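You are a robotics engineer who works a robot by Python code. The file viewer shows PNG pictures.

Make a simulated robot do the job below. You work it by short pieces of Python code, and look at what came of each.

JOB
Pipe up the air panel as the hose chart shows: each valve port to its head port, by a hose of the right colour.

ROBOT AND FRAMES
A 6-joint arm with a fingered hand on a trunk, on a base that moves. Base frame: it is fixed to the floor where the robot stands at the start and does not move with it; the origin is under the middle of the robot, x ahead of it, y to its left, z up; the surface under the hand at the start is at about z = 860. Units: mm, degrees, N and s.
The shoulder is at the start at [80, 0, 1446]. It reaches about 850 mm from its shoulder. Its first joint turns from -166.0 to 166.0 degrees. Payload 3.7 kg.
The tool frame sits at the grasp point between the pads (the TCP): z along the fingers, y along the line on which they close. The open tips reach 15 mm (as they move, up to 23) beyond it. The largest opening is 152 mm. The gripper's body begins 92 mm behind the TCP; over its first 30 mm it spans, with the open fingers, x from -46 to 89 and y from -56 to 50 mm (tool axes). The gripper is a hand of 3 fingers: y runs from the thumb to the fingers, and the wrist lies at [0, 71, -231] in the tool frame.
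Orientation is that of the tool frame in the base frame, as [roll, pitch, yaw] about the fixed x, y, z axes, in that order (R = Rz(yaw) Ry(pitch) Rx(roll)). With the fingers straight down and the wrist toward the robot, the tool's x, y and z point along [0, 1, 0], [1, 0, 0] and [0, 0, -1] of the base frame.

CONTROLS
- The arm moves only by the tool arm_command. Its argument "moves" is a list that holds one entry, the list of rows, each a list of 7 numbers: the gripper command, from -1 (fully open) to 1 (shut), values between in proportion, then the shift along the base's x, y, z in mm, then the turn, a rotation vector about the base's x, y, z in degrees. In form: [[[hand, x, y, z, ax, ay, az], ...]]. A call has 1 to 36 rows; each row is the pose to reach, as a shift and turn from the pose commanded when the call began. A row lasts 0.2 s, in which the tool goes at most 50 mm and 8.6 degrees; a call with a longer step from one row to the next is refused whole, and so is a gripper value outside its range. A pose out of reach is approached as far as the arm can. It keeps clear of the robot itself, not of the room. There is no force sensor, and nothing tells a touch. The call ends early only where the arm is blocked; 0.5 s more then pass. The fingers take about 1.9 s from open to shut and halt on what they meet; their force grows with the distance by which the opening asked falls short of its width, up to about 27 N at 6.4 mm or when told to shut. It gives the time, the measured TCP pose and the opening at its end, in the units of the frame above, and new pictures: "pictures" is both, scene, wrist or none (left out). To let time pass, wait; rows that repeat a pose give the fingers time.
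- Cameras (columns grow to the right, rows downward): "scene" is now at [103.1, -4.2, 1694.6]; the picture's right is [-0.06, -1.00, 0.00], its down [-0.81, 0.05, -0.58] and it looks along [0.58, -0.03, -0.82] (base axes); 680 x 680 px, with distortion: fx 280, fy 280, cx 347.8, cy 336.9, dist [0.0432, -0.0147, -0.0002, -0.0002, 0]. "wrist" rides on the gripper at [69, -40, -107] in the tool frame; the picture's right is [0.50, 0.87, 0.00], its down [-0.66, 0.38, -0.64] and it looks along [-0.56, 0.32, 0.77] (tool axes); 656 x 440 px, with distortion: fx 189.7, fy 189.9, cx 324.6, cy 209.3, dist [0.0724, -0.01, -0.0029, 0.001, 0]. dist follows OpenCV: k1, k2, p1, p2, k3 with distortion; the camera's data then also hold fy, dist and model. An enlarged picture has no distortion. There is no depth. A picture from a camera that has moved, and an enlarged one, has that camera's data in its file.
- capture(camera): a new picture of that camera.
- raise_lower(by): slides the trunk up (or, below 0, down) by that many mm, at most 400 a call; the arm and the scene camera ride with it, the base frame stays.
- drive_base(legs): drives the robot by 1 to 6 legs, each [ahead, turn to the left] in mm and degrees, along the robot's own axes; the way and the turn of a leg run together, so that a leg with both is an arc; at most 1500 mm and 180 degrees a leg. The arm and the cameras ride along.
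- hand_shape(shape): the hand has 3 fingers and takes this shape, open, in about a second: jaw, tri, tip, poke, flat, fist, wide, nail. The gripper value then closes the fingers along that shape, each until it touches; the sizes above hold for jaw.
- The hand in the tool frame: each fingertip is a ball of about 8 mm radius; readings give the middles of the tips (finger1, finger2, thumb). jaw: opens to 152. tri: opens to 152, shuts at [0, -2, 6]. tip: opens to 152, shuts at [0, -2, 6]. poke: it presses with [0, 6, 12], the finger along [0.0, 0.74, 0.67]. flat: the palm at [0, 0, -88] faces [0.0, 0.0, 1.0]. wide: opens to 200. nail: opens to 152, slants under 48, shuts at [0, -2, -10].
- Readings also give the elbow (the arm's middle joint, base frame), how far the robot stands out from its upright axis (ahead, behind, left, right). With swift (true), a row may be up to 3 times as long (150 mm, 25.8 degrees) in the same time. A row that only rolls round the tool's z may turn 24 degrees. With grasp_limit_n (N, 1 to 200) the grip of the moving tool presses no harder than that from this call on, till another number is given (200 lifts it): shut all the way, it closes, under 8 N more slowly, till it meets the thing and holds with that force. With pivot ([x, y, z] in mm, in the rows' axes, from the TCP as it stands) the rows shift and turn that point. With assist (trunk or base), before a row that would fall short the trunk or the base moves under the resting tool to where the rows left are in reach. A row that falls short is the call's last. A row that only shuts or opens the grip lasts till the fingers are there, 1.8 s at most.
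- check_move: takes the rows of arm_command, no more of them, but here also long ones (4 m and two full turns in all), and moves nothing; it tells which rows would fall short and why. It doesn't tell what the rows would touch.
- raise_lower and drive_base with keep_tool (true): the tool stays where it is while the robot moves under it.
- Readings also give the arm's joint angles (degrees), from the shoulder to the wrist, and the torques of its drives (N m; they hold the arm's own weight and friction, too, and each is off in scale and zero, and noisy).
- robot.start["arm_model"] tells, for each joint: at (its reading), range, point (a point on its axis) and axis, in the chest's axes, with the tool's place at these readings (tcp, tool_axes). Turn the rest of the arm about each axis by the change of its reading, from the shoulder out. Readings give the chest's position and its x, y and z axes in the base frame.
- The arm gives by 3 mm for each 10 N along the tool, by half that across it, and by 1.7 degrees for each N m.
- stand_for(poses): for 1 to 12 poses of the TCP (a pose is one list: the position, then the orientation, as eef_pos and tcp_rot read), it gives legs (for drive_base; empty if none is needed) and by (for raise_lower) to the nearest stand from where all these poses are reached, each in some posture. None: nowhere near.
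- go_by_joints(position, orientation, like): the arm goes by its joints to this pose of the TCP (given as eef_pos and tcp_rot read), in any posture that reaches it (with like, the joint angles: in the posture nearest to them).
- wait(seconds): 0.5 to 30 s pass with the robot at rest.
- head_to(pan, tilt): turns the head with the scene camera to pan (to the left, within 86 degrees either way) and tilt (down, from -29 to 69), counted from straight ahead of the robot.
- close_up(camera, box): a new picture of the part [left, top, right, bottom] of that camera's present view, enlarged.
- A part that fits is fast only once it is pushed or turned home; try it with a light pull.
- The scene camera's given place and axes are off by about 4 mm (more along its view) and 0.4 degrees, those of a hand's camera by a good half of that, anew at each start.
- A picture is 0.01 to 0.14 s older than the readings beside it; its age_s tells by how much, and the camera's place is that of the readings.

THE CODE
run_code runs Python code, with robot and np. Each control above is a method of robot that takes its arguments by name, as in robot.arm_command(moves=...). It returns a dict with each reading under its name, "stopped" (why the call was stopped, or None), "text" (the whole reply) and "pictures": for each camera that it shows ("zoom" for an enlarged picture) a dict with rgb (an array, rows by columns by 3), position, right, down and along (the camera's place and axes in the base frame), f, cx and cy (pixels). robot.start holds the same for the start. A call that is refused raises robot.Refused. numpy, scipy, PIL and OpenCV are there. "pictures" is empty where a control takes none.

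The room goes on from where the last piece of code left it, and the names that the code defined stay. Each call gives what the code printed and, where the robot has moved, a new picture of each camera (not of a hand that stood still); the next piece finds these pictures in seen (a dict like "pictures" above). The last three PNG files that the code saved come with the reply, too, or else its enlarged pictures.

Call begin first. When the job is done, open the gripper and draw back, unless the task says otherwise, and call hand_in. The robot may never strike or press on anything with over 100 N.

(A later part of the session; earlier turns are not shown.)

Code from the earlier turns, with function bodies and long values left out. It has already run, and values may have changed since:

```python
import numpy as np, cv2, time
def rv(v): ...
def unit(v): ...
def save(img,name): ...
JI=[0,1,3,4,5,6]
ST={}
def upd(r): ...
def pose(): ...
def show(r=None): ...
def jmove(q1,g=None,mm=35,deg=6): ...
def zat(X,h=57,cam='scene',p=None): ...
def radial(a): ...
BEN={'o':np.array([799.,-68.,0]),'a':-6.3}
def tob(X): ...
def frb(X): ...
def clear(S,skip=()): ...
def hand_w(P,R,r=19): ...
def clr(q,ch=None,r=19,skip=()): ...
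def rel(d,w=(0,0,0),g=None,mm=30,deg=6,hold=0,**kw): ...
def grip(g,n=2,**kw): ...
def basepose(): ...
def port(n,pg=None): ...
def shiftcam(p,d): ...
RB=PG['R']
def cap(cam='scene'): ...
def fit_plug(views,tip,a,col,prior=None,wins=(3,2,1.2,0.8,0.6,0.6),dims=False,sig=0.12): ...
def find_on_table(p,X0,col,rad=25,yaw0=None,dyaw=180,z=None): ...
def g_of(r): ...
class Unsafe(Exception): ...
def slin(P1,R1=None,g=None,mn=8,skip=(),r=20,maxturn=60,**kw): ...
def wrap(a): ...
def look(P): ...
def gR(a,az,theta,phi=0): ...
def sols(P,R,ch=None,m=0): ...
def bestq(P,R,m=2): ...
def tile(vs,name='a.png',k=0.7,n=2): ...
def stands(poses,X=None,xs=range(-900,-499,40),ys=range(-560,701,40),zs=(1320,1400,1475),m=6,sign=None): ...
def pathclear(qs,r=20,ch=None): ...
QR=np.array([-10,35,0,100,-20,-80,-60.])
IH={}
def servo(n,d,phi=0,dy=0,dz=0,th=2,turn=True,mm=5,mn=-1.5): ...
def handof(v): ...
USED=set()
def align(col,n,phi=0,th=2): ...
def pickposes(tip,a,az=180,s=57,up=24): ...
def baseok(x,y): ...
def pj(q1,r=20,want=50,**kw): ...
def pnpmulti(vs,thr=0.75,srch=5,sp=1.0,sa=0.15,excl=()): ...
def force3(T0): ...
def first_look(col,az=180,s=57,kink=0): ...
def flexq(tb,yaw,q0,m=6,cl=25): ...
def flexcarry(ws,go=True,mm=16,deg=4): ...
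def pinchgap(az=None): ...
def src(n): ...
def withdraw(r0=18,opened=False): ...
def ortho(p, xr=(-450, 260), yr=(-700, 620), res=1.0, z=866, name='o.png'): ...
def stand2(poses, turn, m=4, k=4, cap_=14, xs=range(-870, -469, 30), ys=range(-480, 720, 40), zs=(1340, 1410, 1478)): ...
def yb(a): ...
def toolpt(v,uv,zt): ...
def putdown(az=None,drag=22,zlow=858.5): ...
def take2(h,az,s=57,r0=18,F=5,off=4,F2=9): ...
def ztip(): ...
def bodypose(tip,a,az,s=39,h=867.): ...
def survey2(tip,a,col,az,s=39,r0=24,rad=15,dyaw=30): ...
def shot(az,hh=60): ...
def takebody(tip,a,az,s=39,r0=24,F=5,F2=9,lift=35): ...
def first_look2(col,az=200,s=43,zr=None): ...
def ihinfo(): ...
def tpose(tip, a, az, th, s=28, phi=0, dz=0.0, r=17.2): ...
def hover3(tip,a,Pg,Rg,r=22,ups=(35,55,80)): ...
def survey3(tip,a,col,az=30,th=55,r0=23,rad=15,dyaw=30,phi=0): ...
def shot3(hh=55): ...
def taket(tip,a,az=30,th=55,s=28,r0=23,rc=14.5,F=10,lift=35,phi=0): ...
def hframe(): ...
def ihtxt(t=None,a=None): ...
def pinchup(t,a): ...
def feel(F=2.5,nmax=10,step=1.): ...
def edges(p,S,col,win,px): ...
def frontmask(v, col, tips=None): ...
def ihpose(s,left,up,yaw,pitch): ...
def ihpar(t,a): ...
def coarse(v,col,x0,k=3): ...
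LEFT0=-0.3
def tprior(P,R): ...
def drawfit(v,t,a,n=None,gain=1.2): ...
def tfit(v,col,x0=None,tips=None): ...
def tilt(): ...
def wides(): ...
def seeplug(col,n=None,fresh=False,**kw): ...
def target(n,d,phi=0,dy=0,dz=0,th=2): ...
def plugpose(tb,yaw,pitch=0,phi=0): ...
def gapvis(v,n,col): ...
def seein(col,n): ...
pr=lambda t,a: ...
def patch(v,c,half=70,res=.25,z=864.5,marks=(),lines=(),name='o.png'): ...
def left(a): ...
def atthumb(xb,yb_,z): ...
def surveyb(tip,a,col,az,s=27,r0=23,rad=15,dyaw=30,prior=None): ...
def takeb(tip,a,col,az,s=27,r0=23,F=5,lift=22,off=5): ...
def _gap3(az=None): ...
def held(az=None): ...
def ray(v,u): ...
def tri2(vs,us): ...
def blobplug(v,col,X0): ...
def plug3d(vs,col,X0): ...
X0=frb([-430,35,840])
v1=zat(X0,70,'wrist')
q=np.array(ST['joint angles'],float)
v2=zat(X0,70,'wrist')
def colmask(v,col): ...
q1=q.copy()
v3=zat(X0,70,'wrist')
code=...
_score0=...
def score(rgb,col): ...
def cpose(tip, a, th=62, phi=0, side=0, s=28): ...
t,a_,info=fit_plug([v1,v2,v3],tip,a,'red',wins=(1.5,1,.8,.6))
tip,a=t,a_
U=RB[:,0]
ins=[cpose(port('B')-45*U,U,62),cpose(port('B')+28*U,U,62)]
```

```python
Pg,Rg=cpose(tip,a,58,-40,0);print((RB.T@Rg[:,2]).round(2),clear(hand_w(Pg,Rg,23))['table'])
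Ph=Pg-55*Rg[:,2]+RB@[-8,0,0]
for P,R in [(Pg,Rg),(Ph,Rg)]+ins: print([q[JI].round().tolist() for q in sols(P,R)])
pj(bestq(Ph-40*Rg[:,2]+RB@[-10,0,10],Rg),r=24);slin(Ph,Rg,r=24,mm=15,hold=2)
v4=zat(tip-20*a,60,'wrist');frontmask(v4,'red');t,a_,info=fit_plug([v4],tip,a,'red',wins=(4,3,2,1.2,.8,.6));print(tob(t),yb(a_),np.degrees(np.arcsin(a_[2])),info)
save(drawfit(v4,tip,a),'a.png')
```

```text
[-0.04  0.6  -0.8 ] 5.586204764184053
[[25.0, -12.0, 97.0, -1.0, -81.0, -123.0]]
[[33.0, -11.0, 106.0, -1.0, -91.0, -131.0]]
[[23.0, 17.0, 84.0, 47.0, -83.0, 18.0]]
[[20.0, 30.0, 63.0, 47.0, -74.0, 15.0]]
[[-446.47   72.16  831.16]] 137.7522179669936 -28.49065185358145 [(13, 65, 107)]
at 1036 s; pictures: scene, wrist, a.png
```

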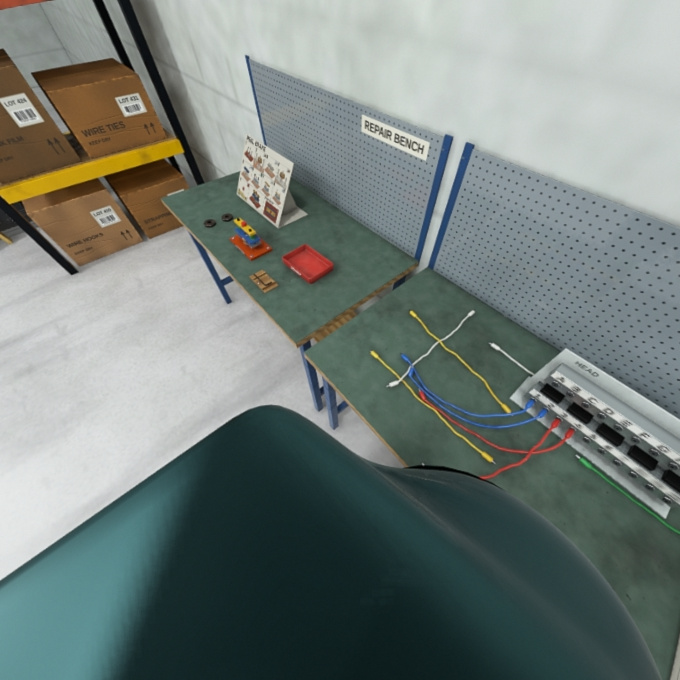

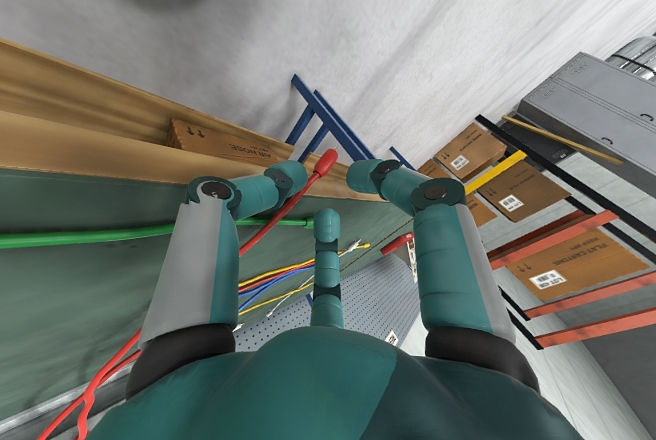

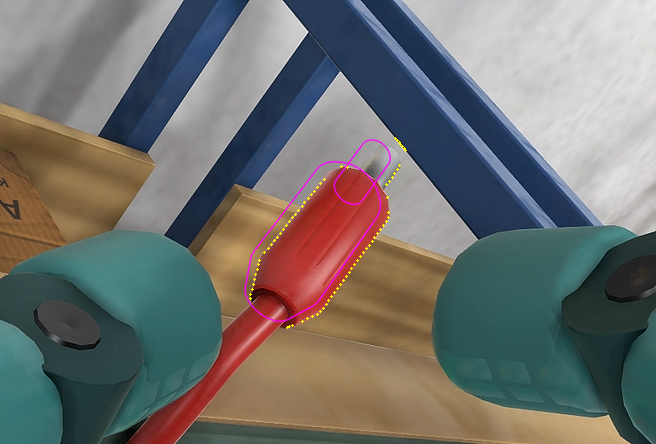

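```python
t,a_,info=fit_plug([v1,v3,v4],t,a_,'red',wins=(3,2,1.5,1.2));print(tob(t),yb(a_),np.degrees(np.arcsin(a_[2])),info)
tip,a=t,a_
Pg,Rg=cpose(tip,a,58,-40,0,s=27);print(clear(hand_w(Pg,Rg,23))['table'])
IH.clear();IH.update(az=30,th=62,mode='tilt',col='red',up0=4.)
slin(Pg-25*Rg[:,2],Rg,r=23,g=g_of(23),mm=8,mn=1,hold=1);vs=[shot3()]
slin(Pg,Rg,r=23,mm=5,mn=1,hold=2);vs.append(shot3());v=vs[-1];frontmask(v,'red');P,R=handof(v)
t,a_,info=fit_plug([v],tip,a,'red',wins=(3,2,1.2,.8,.6));print(ihtxt(R.T@(t-P),R.T@a_),info,'axis at z=6',(lambda t,a:(t+a*(6-t[2])/a[2]).round(1))(R.T@(t-P),R.T@a_))
tile([vs[0],drawfit(v,t,a_)],k=.9)
```

```text
[[-445.62   69.41  833.11]] 129.19328516853454 -31.68793193245716 [(25, 50, 110), (7, 3, 110), (8, 62, 104)]
7.133058374196153
s 32.2 left -0.8 up 2.8 yaw -0.1 pitch 4.5 [(24, 75, 108)] axis at z=6 [-4.3 -1.5  6. ]
at 1039 s; pictures: scene, wrist, a.png
```

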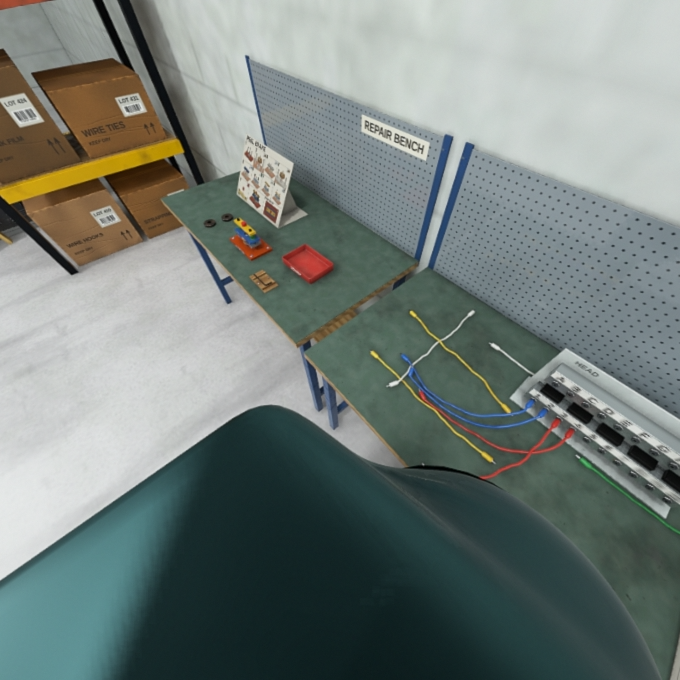

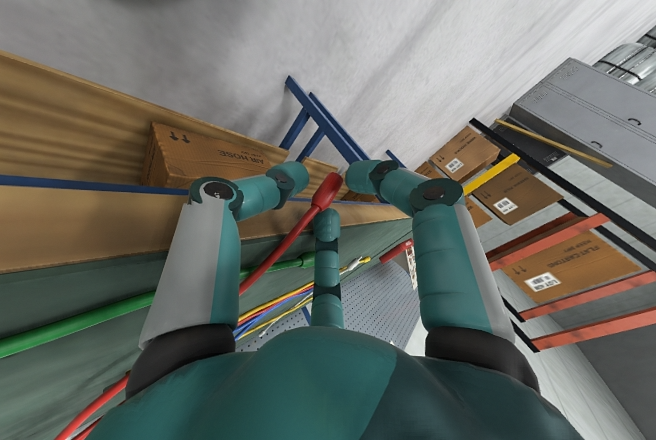

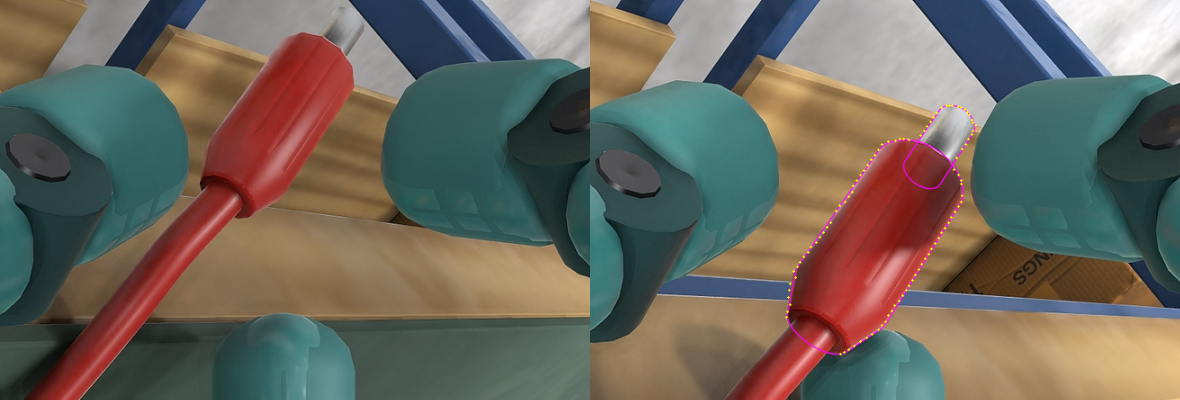

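```python
rel(R@[-2,-.5,1.5],hold=1)
r=grip(1,n=2,grasp_limit_n=4);print(r['fingertips'],r['grip_width']);vs=[shot3()]
r=grip(1,n=3,grasp_limit_n=12);print(r['fingertips'],r['grip_width']);vs.append(shot3())
P,R=pose();slin(P+RB@[5,0,45],R,r=15,mn=1,mm=8,hold=1);vs.append(shot3());print(ST['fingertips'],ST['grip_width'])
tile(vs,k=.9)
```

```text
[[12.8, 7.5, 6.6], [-11.5, 6.9, 5.9], [-0.4, -14.1, 5.7]] 11.1
[[10.2, 6.4, 4.7], [-10.7, 7.0, 5.7], [0.5, -12.6, 6.2]] 12.2
[[10.2, 6.4, 4.7], [-11.5, 6.8, 4.5], [0.5, -12.6, 6.2]] 12.3
at 1044 s; pictures: scene, wrist, a.png
```

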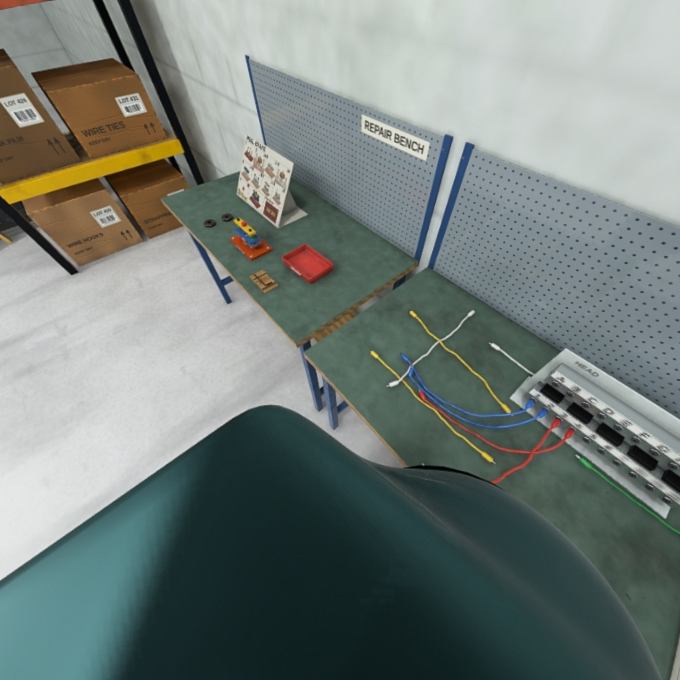

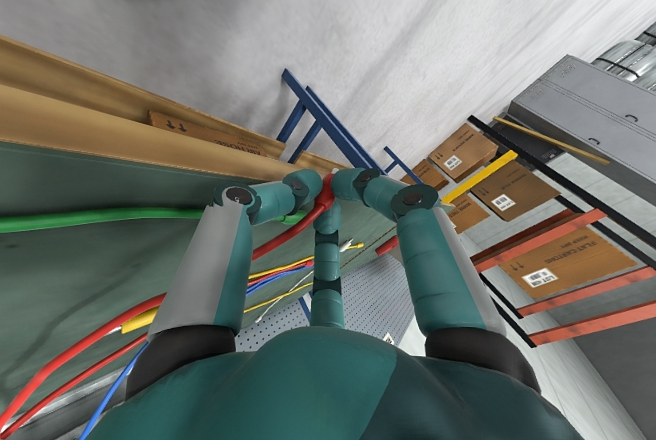

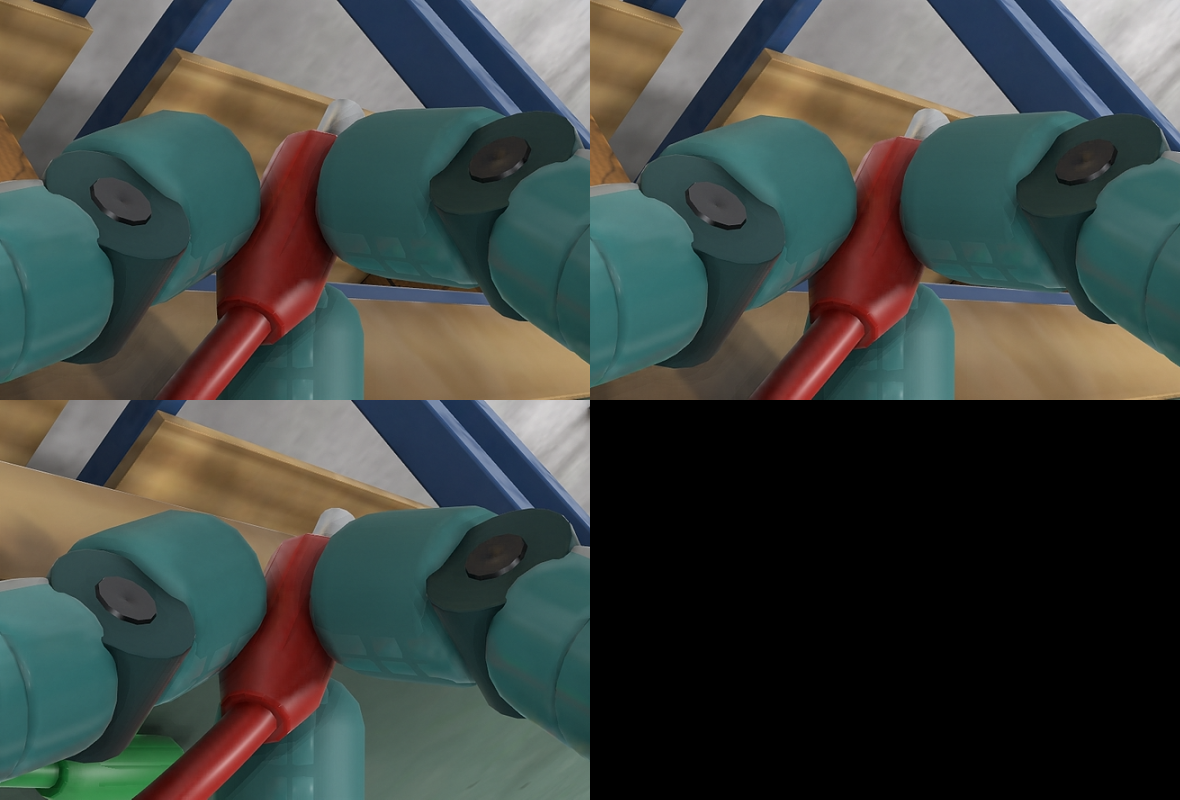

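```python
IH.update(th=68,up0=6.8);ims=[]
for v in vs[1:]+[shot3(50)]:
    frontmask(v,'red');x=coarse(v,'red',[30,LEFT0,6.8,0,0]);t,a_,info=tfit(v,'red',[30,LEFT0,6.8,0,0]);print(x.round(1),ihtxt(t,a_),info,t.round(1))
    P,R=handof(v);ims.append(drawfit(v,P+R@t,R@a_))
tile(ims,k=1);IH['t'],IH['a']=t,a_
```

```text
[31.1 -0.1  4.7 -2.1 -1.2] s 30.7 left 0.1 up 5.2 yaw -1.3 pitch -2.7 [(17, 34, 98)] [ 5.9  4.1 33.1]
[30.9 -0.1  4.7 -2.8 -2.2] s 30.6 left 0.1 up 5.2 yaw -2.4 pitch -4.5 [(16, 31, 99)] [ 4.8  4.2 33.2]
[30.7 -0.1  4.8 -2.  -1.6] s 30.5 left 0.2 up 5.3 yaw -2.4 pitch -4.5 [(16, 32, 99)] [ 4.9  4.1 33.1]
at 1044 s; pictures: a.png
```

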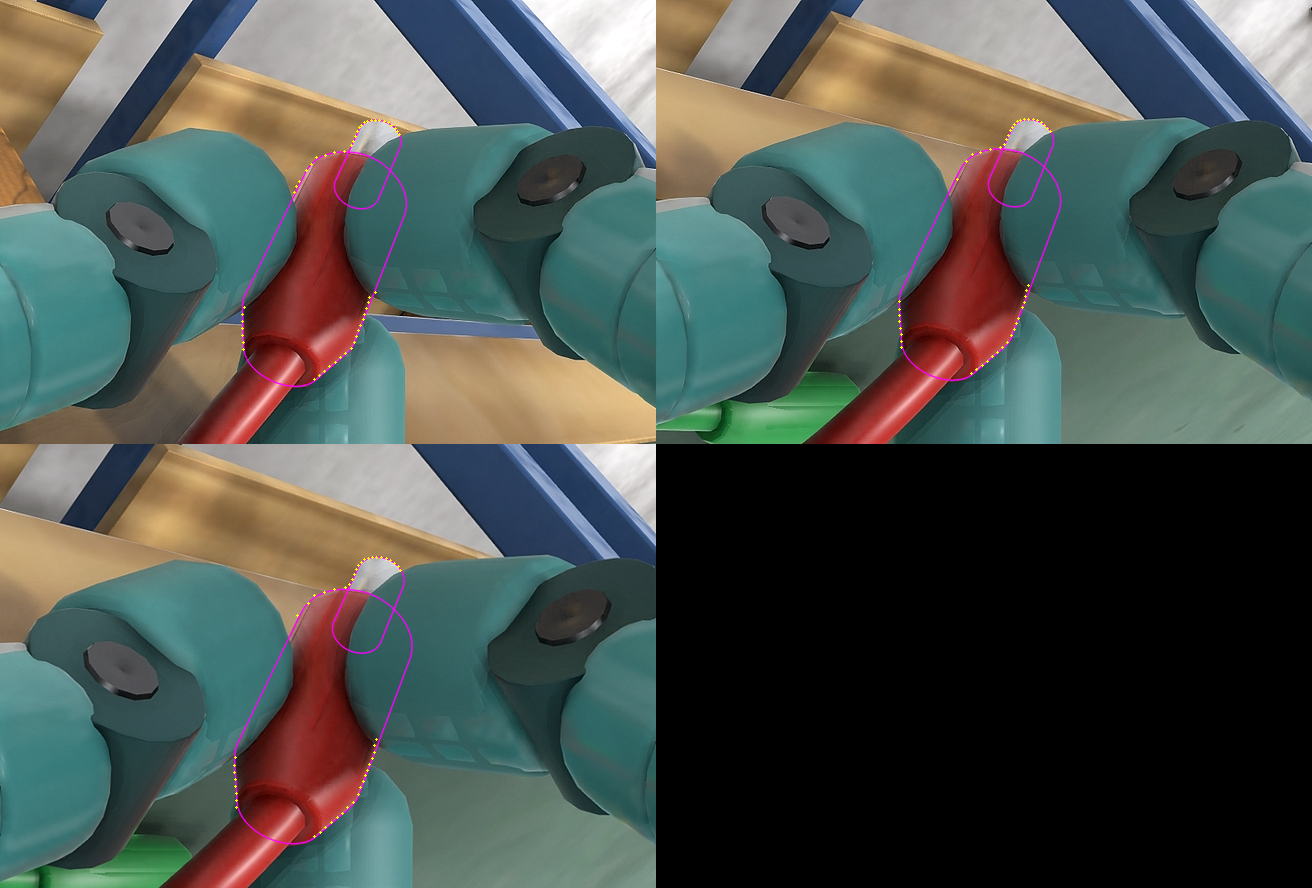

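```python
IH['up0']=5.8
code='''
def flexq(tb,yaw,q0,m=6,cl=25,pitches=None):
    best=None
    for pitch in pitches or ((0,15,30,45,60,75) if not tilt() else (0,-15,15,-30,30,-45)):
        for phi in range(-75,76,15):
            for q in sols(*plugpose(tb,yaw,pitch,phi),m=m):
                c=abs(pitch)*(.5 if tilt() else 1)+abs(phi)*(.3 if tilt() else .8)+(0.5 if tilt() else .25)*np.abs(q-q0).max()
                if (best is None or c<best[0]) and clr(q,r=12)[0]>cl: best=(c,q,pitch,phi)
    if best is None: raise Unsafe(f'no flex pose {tb} {yaw}')
    return best[1:]
'''
open('lib53.py','w').write(code);exec(code)
for d in (45,-28): print([q[JI].round().tolist() for q in sols(*target('B',d,th=0))])
ws=[([-380,130,950],100),([-260,130,1020],55),([-120,30,1042],15),target('B',45,dz=4,th=0)]
flexcarry(ws);show();print(ST['fingertips'])
seeplug('red','B');save(IH['im'],'b.png')
```

```text
[[26.0, 14.0, 81.0, 55.0, -76.0, 3.0]]
[[22.0, 27.0, 59.0, 56.0, -68.0, -1.0]]
  via ([-380, 130, 950], 100) pitch 0 roll -60 [  37.    0.    0.   82.   34. -103. -123.]
  via ([-260, 130, 1020], 55) pitch 0 roll -75 [ 26. -20.   0. 112.  38. -64. -82.]
  via ([-120, 30, 1042], 15) pitch 15 roll 0 [ 31.   5.   0.  81.  69. -84. -25.]
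  pose [ 26.  14.   0.  81.  55. -77.   4.]
  clear 27.3 21.6 yaw change -115
t 1057.9 pos [716.7, -96.7, 1041.1] rot [121.3, -55.7, 58.8] w 12.6 q [25.6, 14.2, 0.0, 81.1, 54.8, -76.1, 3.3] stop None
[[10.3, 6.0, 6.2], [-11.5, 6.8, 4.5], [-0.1, -12.9, 5.5]]
ih s 30.6 left -0.3 up 5.4 yaw -2.4 pitch -11.6(15, 21) e [-44.8  -1.1   3.6] yaw 0.0 pitch -6.5 ports (1)(10)(2)(8)(9)(B)1059ABEFGH
at 1058 s; pictures: scene, wrist, b.png
```

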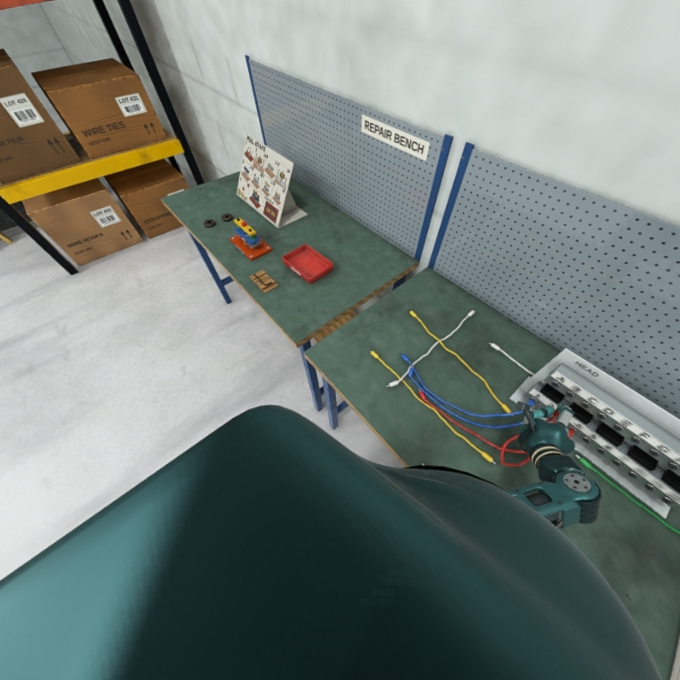

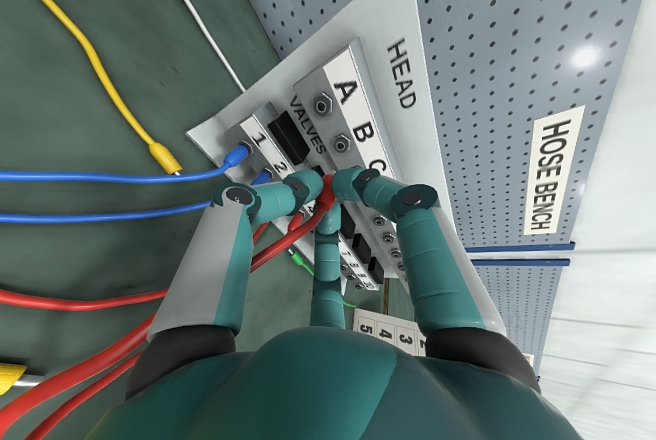

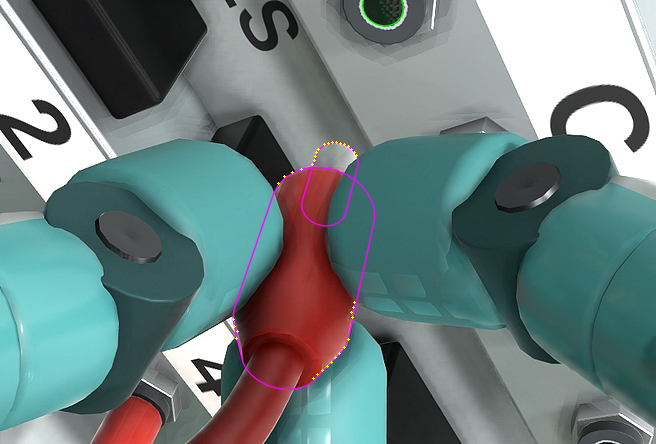

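```python
IH.update(th=78,up0=6.2)
ims=align('red','B',0,th=0.5);seeplug('red','B');ims=[IH['im']];print(ST['fingertips'])
z=zat(port('B')-15*U,20,'scene');z2=cv2.resize(z['rgb'],(444,444));ims.append(np.hstack([z2,np.zeros((444,212,3),np.uint8)]));tile(ims,k=1)
```

```text
ih s 29.6 left -0.2 up 5.4 yaw -2.4 pitch -1.6(13, 21) e [-44.9  -1.1   3.7] yaw -0.1 pitch -6.6 ports (1)(10)(2)(8)(9)(B)1059ABEFGH
ih s 29.5 left -0.2 up 5.5 yaw -2.8 pitch -1.8(11, 21) e [-20.9   0.5  -0.8] yaw -0.4 pitch -0.2 ports (1)(10)(8)(9)(B)1059BDEFGH
ih s 29.5 left -0.2 up 5.7 yaw -2.2 pitch -0.7(10, 20) e [-10.9   0.3   0.7] yaw 0.7 pitch 1.6 ports (1)(10)(8)(9)(B)1059ABDEFGH
ih s 29.6 left -0.4 up 5.6 yaw -2.2 pitch -2.8(15, 20) e [-8.  -1.  -0.4] yaw 0.7 pitch -0.5 ports (1)(10)(8)(9)(B)1059ABDEFGH
at [-2.4  0.3 -1.4] ['(1)', '(10)', '(8)', '(9)', '(B)', '10', '5', '9', 'A', 'C', 'D', 'E', 'F', 'G', 'H']
ih s 29.6 left -0.3 up 5.9 yaw 0.7 pitch 2.9(15, 19) e [-2.4  1.9  1.5] yaw 3.6 pitch 5.2 ports (1)(10)(8)(9)(B)1059ACDEFGH
[[10.9, 5.5, 6.1], [-11.5, 6.8, 4.5], [0.0, -12.0, 5.0]]
at 1063 s; pictures: scene, wrist, a.png
```

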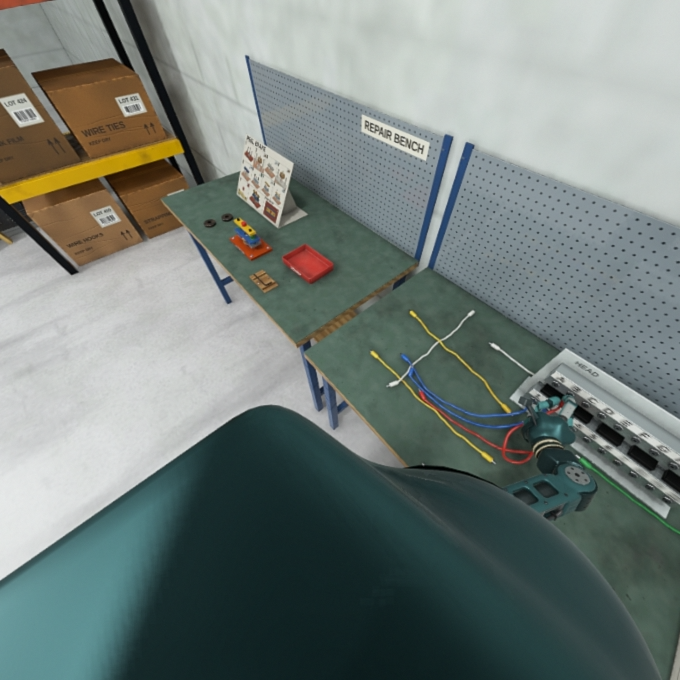

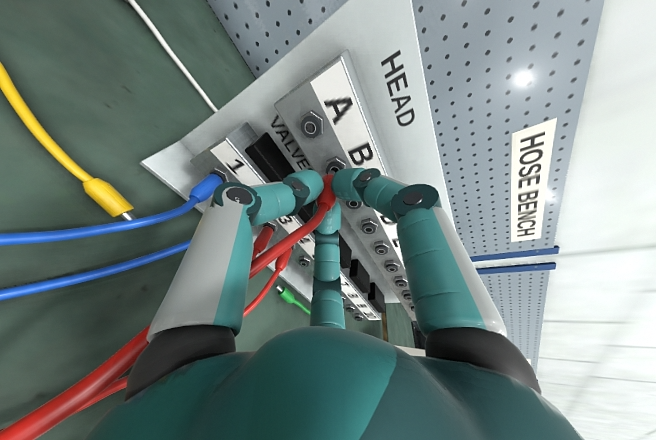

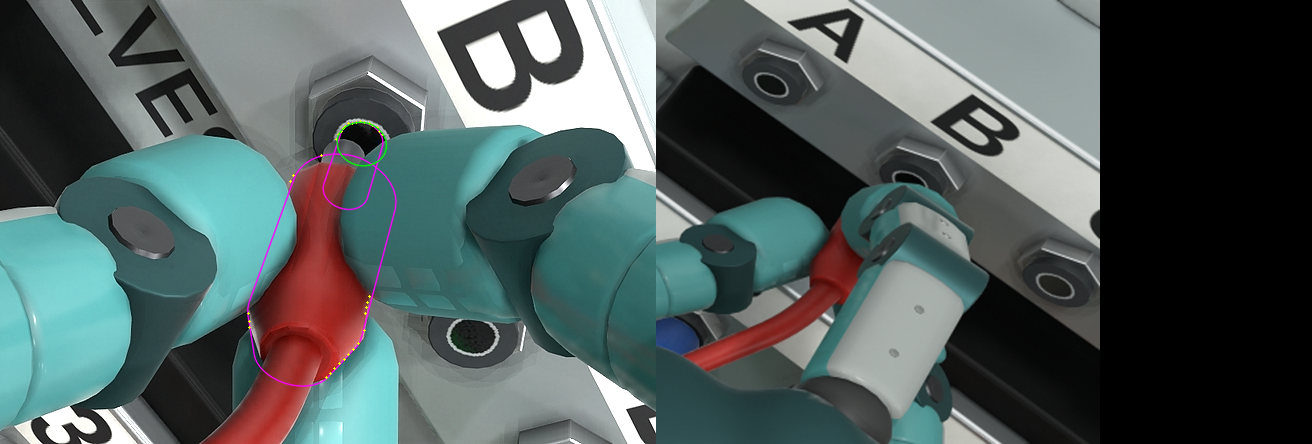

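```python
code='''
def seein(col,n,fit=False):
    w=cap('wrist');P,R=handof(w);v=zat(P+R@(IH['t']-16*IH['a']),50,'wrist',w)
    d,names=pnpmulti([v]+wides(),excl=USED|{n});v=shiftcam(v,d);Pc,Rc=handof(v);frontmask(v,col);g=gapvis(v,n,col)
    t,a=Pc+Rc@IH['t'],Rc@IH['a'];e=RB.T@(t-port(n));ab=RB.T@a;F=force3(IH['T0']);v.pop('edge',None)
    IH.update(Pc=Pc,Rc=Rc,v=v,e=e,F=F,gap=float(np.median(g)) if len(g) else np.nan,ab=ab,im=drawfit(v,t,a,n)[40:400,150:550])
    print(f"  e {e.round(1)} yp {np.degrees(np.arctan2(ab[1],ab[0])):.1f} {np.degrees(np.arcsin(ab[2])):.1f} exp {11.7-e[0]:.1f} gap {g.round(1)} F {F.round(1)} cam {len(names)}")
    return IH['gap']
'''
open('lib54.py','w').write(code);exec(code)
IH['t'],IH['a']=ihpose(29.55,-.2,5.5,-2.4,-1.7);IH['T0']=np.array(ST['joint torques']);ims=[]
for d in (1.5,0,-2,-4):
    servo('B',d,turn=False,mm=1.5);seein('red','B');ims.append(IH['im'])
    if IH['F'][0]<-4: break
tile(ims,k=1)
```

```text
e [-1.4 -0.3  0.1] yp 0.5 0.6 exp 13.1 gap [14.3 14.7 14.1 14.2 13.9 13.9] F [ 0.3  0.2 -0. ] cam 15
  e [-0.   0.2  0.6] yp 0.5 0.6 exp 11.7 gap [12.  12.4 11.8 11.8 11.6 11.6] F [-0.7 -0.2  0.2] cam 14
  e [ 1.9 -0.3  0.6] yp 0.5 0.6 exp 9.8 gap [11.1 11.4 10.6 10.6 10.3 10.1] F [-1.   0.   0.4] cam 14
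  e [ 2.9 -0.3  0.6] yp 0.5 0.6 exp 8.8 gap [10.4 10.6  9.8  9.9  9.5  9.3] F [-2.6 -0.1  0.8] cam 14
at 1069 s; pictures: scene, wrist, a.png
```

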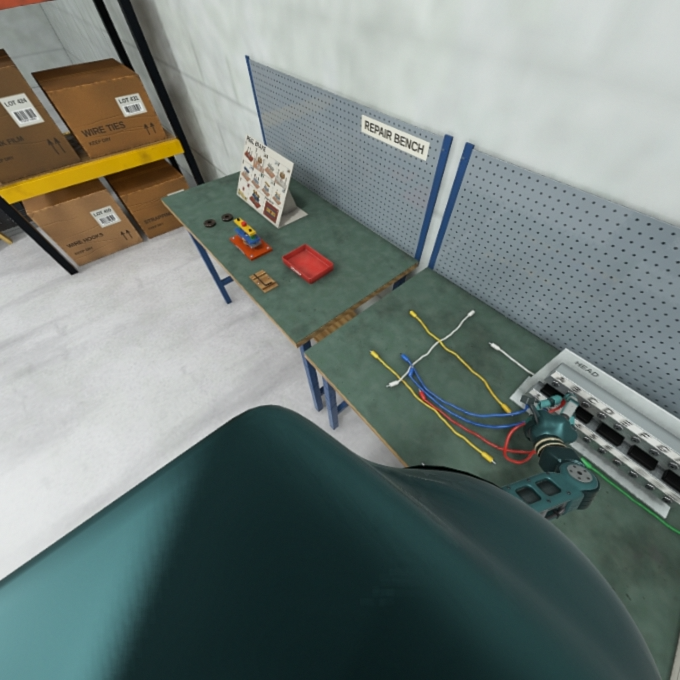

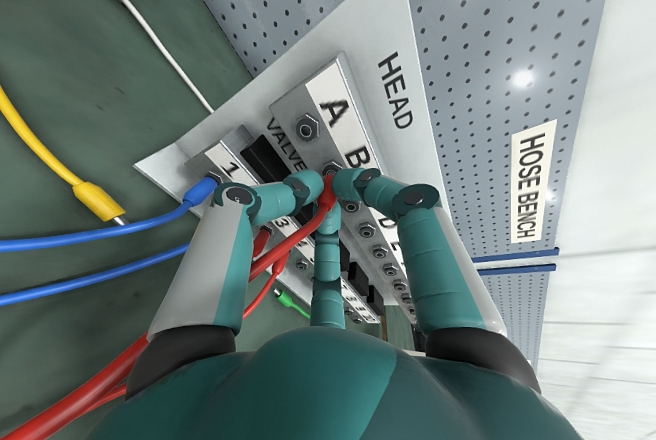

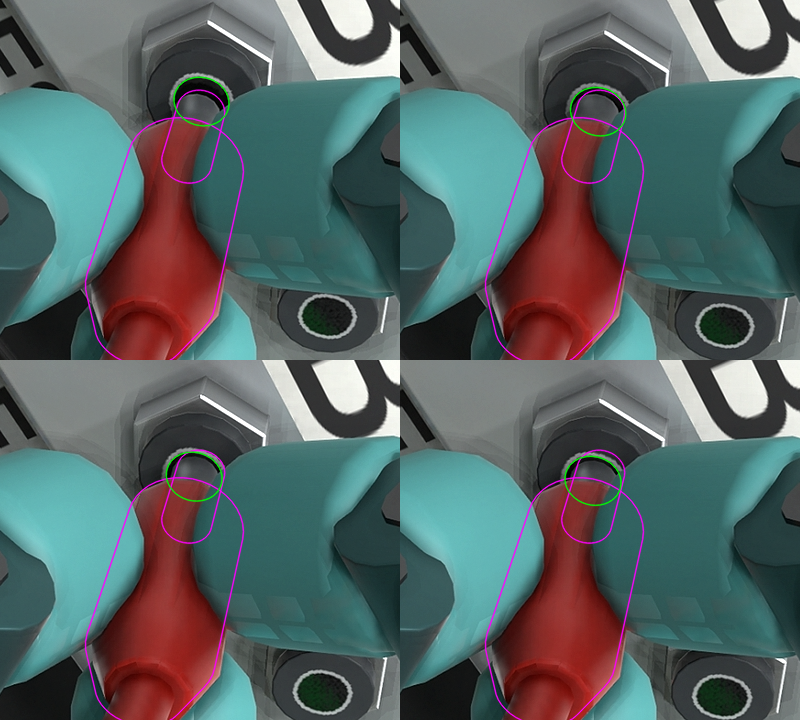

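```python
code='''
def pusht(col,n,Fmax=32,grip_n=22,step=2.2):
    grip(1,n=2,grasp_limit_n=grip_n);ims=[];hit=0;F=IH['F']
    for i in range(24):
        cor=np.clip(0.3*F[1:],-1.2,1.2);rel(RB@np.r_[step if not hit else 1.2,cor],hold=2);g=seein(col,n);F=IH['F'];ims.append(IH['im'])
        hit+=g<0.8
        if hit>=2 and F[0]<-12: return 'home',ims
        if F[0]<-Fmax: return 'force',ims
        if g>7.5 and F[0]<-9: return 'stall',ims
        if not np.isfinite(g) or g-(11.7-IH['e'][0])>4.5: return 'slip',ims
        if min(clear(hand_w(IH['Pc'],IH['Rc'],13)).values())<-2: return 'near',ims
    return 'long',ims
'''
open('lib55.py','w').write(code);exec(code)
res,ims=pusht('red','B');print(res,ST['fingertips']);tile(ims[::2][-5:]+ims[-1:],k=.9,n=3)
```

```text
e [ 4.1 -0.   0.7] yp 0.5 0.6 exp 7.6 gap [9.2 9.4 8.7 8.7 8.4 8.2] F [-4.  -0.4  0.9] cam 14
  e [ 6.4 -0.1  0.8] yp 0.5 0.6 exp 5.3 gap [7.1 7.3 6.1 6.5 6.1 5.9] F [-3.4 -0.6  0.6] cam 14
  e [ 7.3 -0.1  0.8] yp 0.5 0.6 exp 4.4 gap [6.3 6.5 5.3 5.7 5.4 5.2] F [-6.3 -0.8  0.8] cam 8
  e [ 8.  -0.2  0.8] yp 0.6 0.6 exp 3.7 gap [5.9 6.1 5.4 5.  4.9 4.4] F [-8.  -0.3  0.6] cam 8
  e [8.9 0.1 0.8] yp 0.5 0.6 exp 2.8 gap [4.7 5.2 4.3 4.3 4.  3.8] F [-11.6  -0.7   1.2] cam 8
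  e [ 9.8 -0.   0.8] yp 0.6 0.5 exp 1.9 gap [3.4 4.6 3.7 3.7 3.4] F [-14.1  -0.2   1.3] cam 8
  e [13.4  0.1  0.8] yp 0.6 0.5 exp -1.7 gap [ 0.1  0.1 -0.1 -0.5 -0.7] F [-11.5  -0.2   0.2] cam 9
  e [13.7  0.   0.8] yp 0.6 0.4 exp -2.0 gap [ 0.1  0.1 -0.1  0.1 -0.5 11.8] F [-13.3   0.2   0.1] cam 9
home [[10.1, 6.2, 4.2], [-10.5, 5.9, 3.7], [0.0, -12.0, 5.0]]
at 1079 s; pictures: scene, wrist, a.png
```

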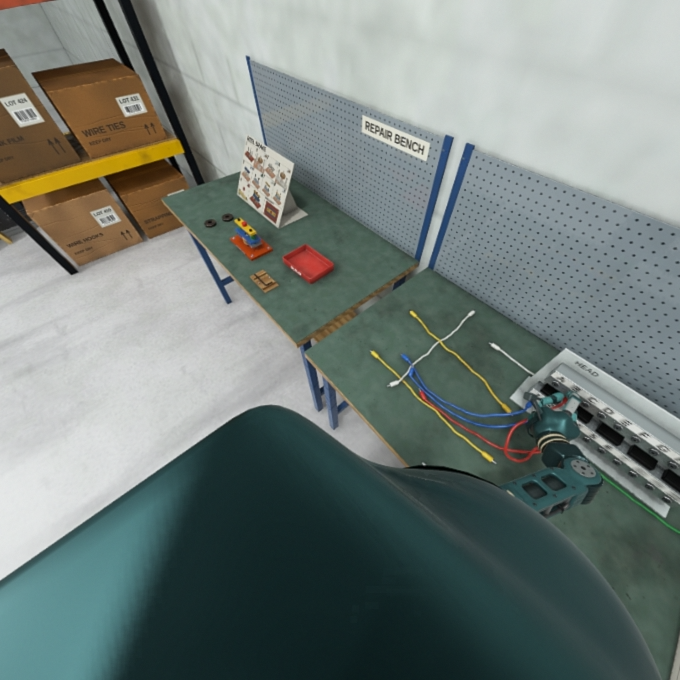

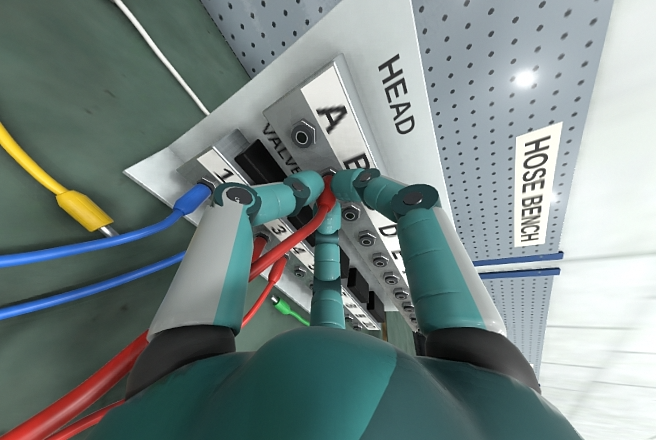

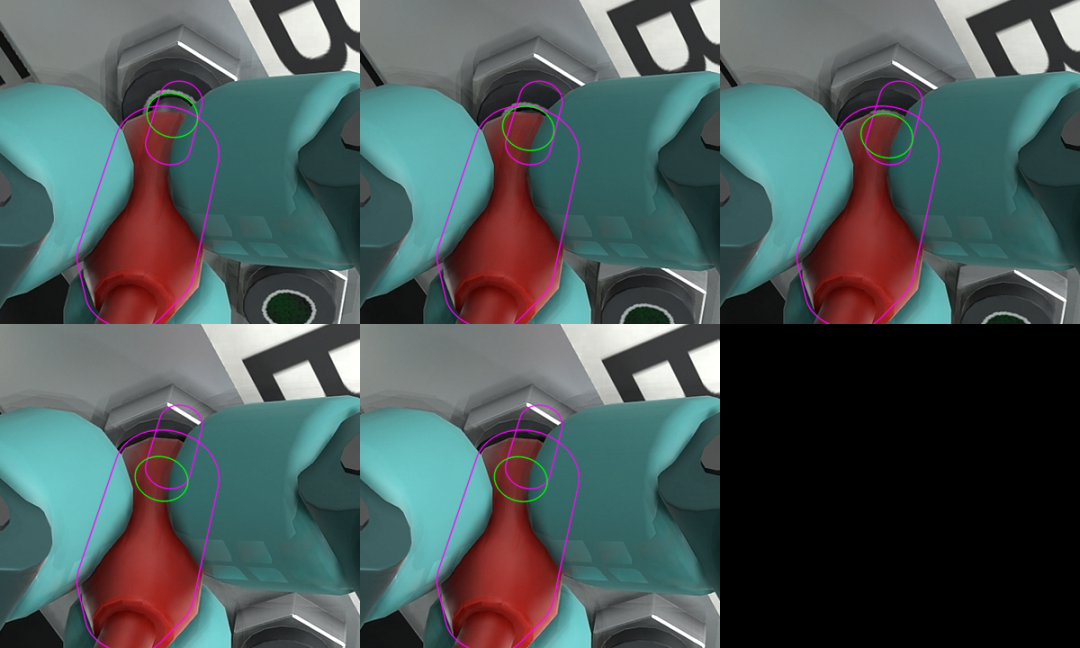

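```python
code='''
def pullt(col,n,pull=5):
    F=IH['F'];U=RB[:,0]
    for i in range(14):
        rel(RB@np.r_[-3.0 if F[0]<0 else -2.0,np.clip(0.3*F[1:],-1,1)],hold=2);F=force3(IH['T0'])
        if F[0]>pull: break
    g=seein(col,n);ok=g<1.2 and IH['F'][0]>pull-1
    if IH['F'][0]>2: rel(0.7*IH['F'][0]*U,mm=2,hold=1)
    if ok: USED.add(n)
    print('SEATED' if ok else 'CHECK',n);return ok
def leavet(r0=20):
    U=RB[:,0];grip(g_of(r0),n=4,grasp_limit_n=200);rel(-14*U+[0,0,1],mm=4);rel(-12*U+[0,0,22],mm=6);P,R=pose()
    for d in ((40,75),(30,50),(20,30)):
        try: slin(P-d[0]*U+[0,0,d[1]],R,r=r0,mn=3,mm=15,hold=1);return
        except Unsafe as e: err=e
    raise err
'''
open('lib56.py','w').write(code);exec(code)
ok=pullt('red','B')
if ok: leavet()
show()
```

```text
e [12.5 -0.3  1. ] yp 0.6 0.7 exp -0.8 gap [-0.2  0.2 -0.1 -0.1 -0.5 -0.8 15.5] F [ 5.5  1.1 -0.8] cam 8
SEATED B
t 1091.4 pos [708.2, -94.0, 1131.0] rot [109.1, -58.4, 69.3] w 23.9 q [27.4, 12.2, 0.0, 97.7, 57.7, -81.8, 9.7] stop None
at 1091 s; pictures: scene, wrist, 1739_zoom.png, 1741_zoom.png, 1742_zoom.png
```

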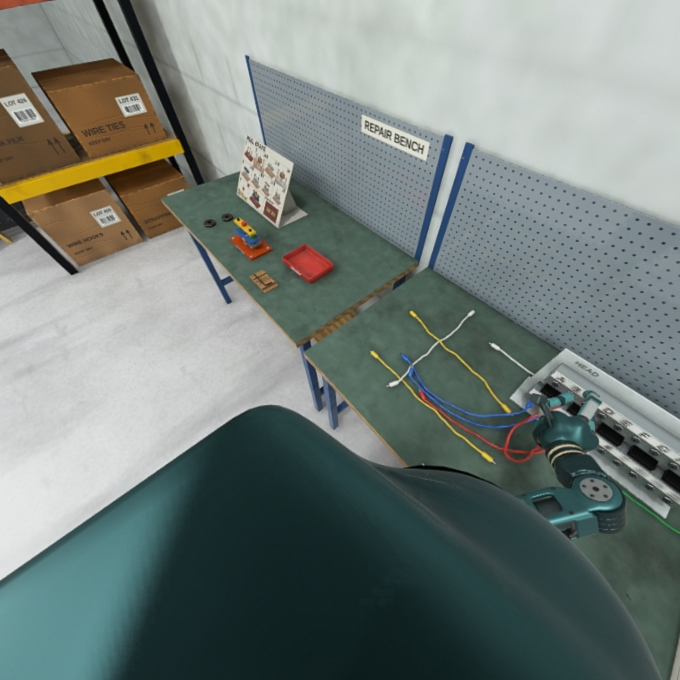

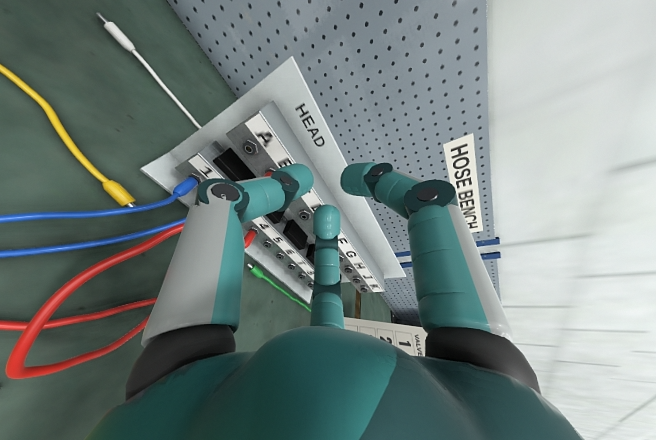

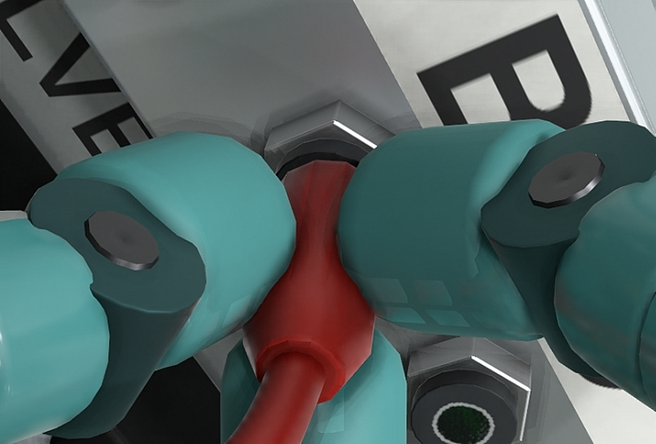

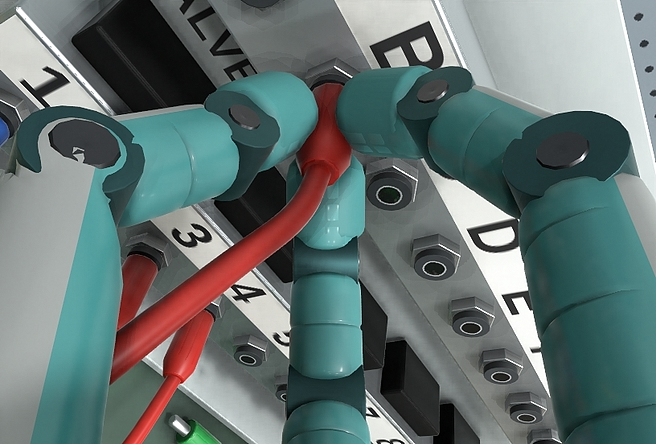

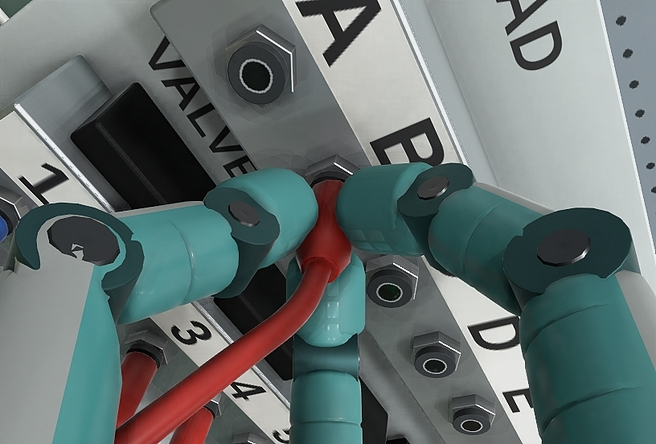

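```python
QO=np.array([25,45,0,95,-20,-85,0.])
def over(c=(-150,200),h=110,xr=(-420,80),yr=(-200,560),res=.8,q0=25):
    q=QO.copy();q[0]=q0;q[6]=ST['joint angles'][6];pj(q,r=23)
    p=look(frb([c[0]+60,c[1],870]));v=zat(frb([c[0],c[1],870]),h,p=p);ortho(v,xr,yr,res);return v
v=over()
```

```text
at 1096 s; pictures: scene, wrist, o.png
```

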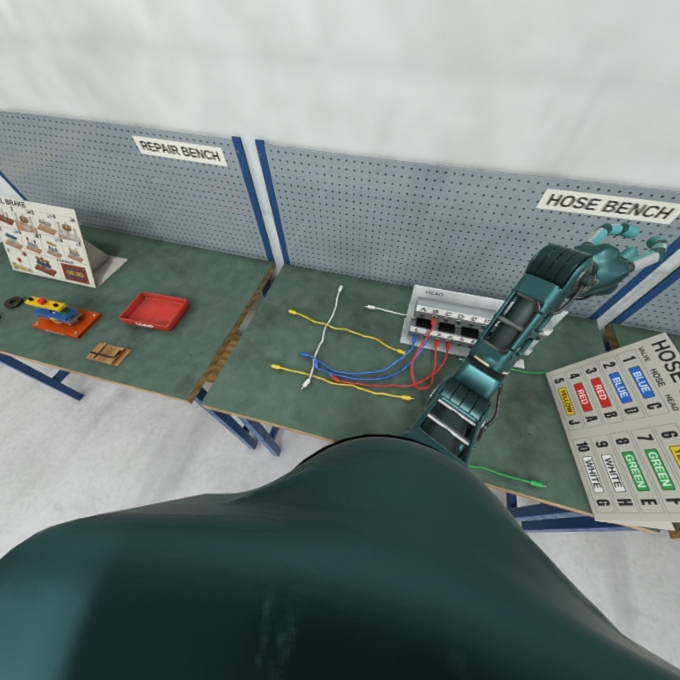

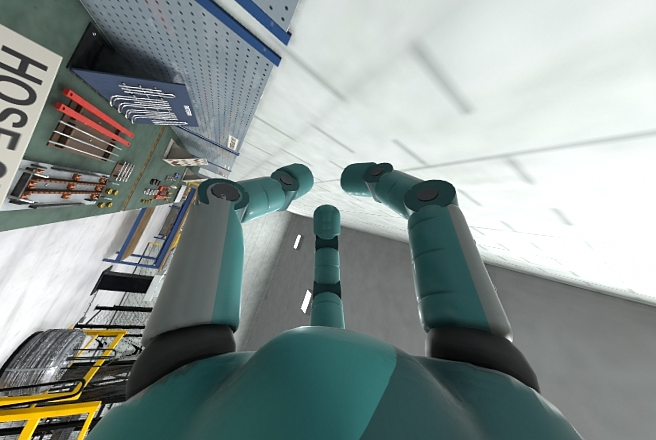

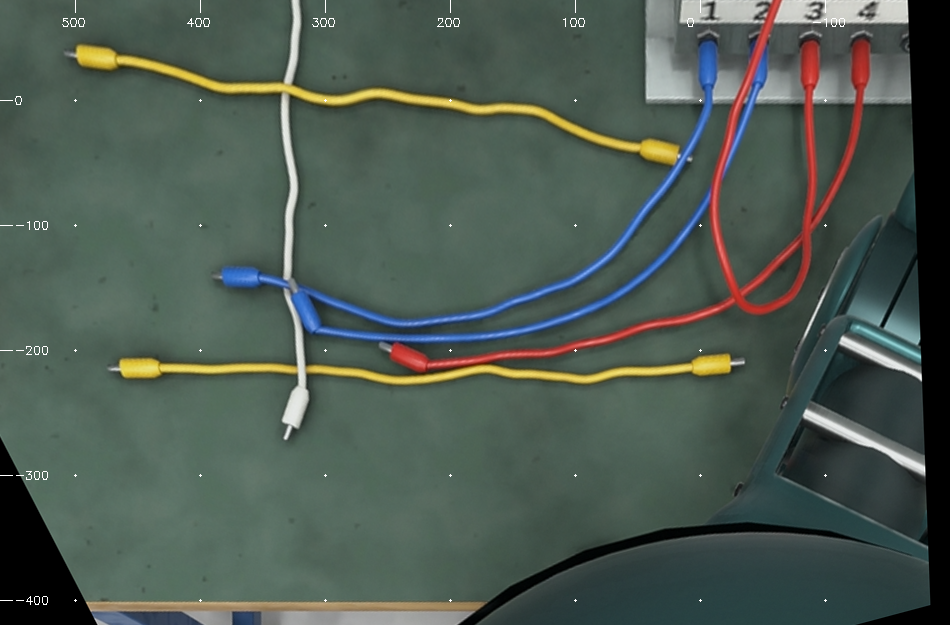

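```python
code='''
def findplug(p,xb,ybb,yaw,col,rad=20,dyaw=25,cam='scene'):
    z=zat(frb([xb,ybb,867]),30,p=p) if cam=='scene' else p
    tip,a,sc=find_on_table(z,frb([xb,ybb,867]),col,rad=rad,yaw0=yaw+BEN['a'],dyaw=dyaw);print(col,tob(tip)[0],round(yb(a)),sc);return tip,a
def pickplan(tip,a,yend=160,azs=(0,60,120,180,240,300),s=27,k=5,xmax=-520,more=None):
    o=[];x0,y0,_=basepose();tb=tob(tip)[0]
    for az in azs:
        for st in stands(pickposes(tip,a,az,s=s,up=40)+(more(az) if more else []),m=5,xs=range(-880,xmax+1,30),ys=range(int(tb[1])-480,int(tb[1])+481,40),zs=(1410,1478)):
            if not baseok(st[0],st[1]) or not -480<st[1]<720: continue
            j7=st[5][0][5]-wrap(yend-yb(a)) if yend is not None else 0
            if abs(j7)<150: o.append((-min(st[3],12)+np.hypot(st[0]-x0,st[1]-y0)/120,az,st[:4],st[5][0],round(j7)))
    o.sort(key=lambda x:x[0]);out=[]
    for x in o:
        if sum(y[1]==x[1] for y in out)<2: out.append(x)
    for x in out[:k+3]: print(x[1:])
'''
open('lib57.py','w').write(code);exec(code)
tip,a=findplug(cap('scene'),-141,367,90,'blue');pickplan(tip,a)
```

```text
blue [-140.14  392.77  867.  ] 85 0.86
(240, (-700, 72, 1410, 17), [-28, 41, 37, 25, -44, 140], 65)
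(240, (-670, 72, 1410, 22), [-30, 33, 52, 21, -50, 146], 71)
(300, (-640, 72, 1410, 17), [-27, 41, 37, 41, -79, 84], 9)
(120, (-640, 112, 1410, 15), [-39, 43, 33, -39, -88, -70], -145)
(300, (-640, 112, 1410, 21), [-23, 35, 48, 40, -86, 84], 9)
(120, (-670, 152, 1410, 14), [-33, 43, 32, -40, -84, -74], -149)
(180, (-700, 552, 1410, 13), [24, 26, 66, 15, -54, 156], 81)
(180, (-700, 552, 1478, 18), [24, 30, 42, 21, -35, 148], 73)
at 1096 s; pictures: 1754_zoom.png
```

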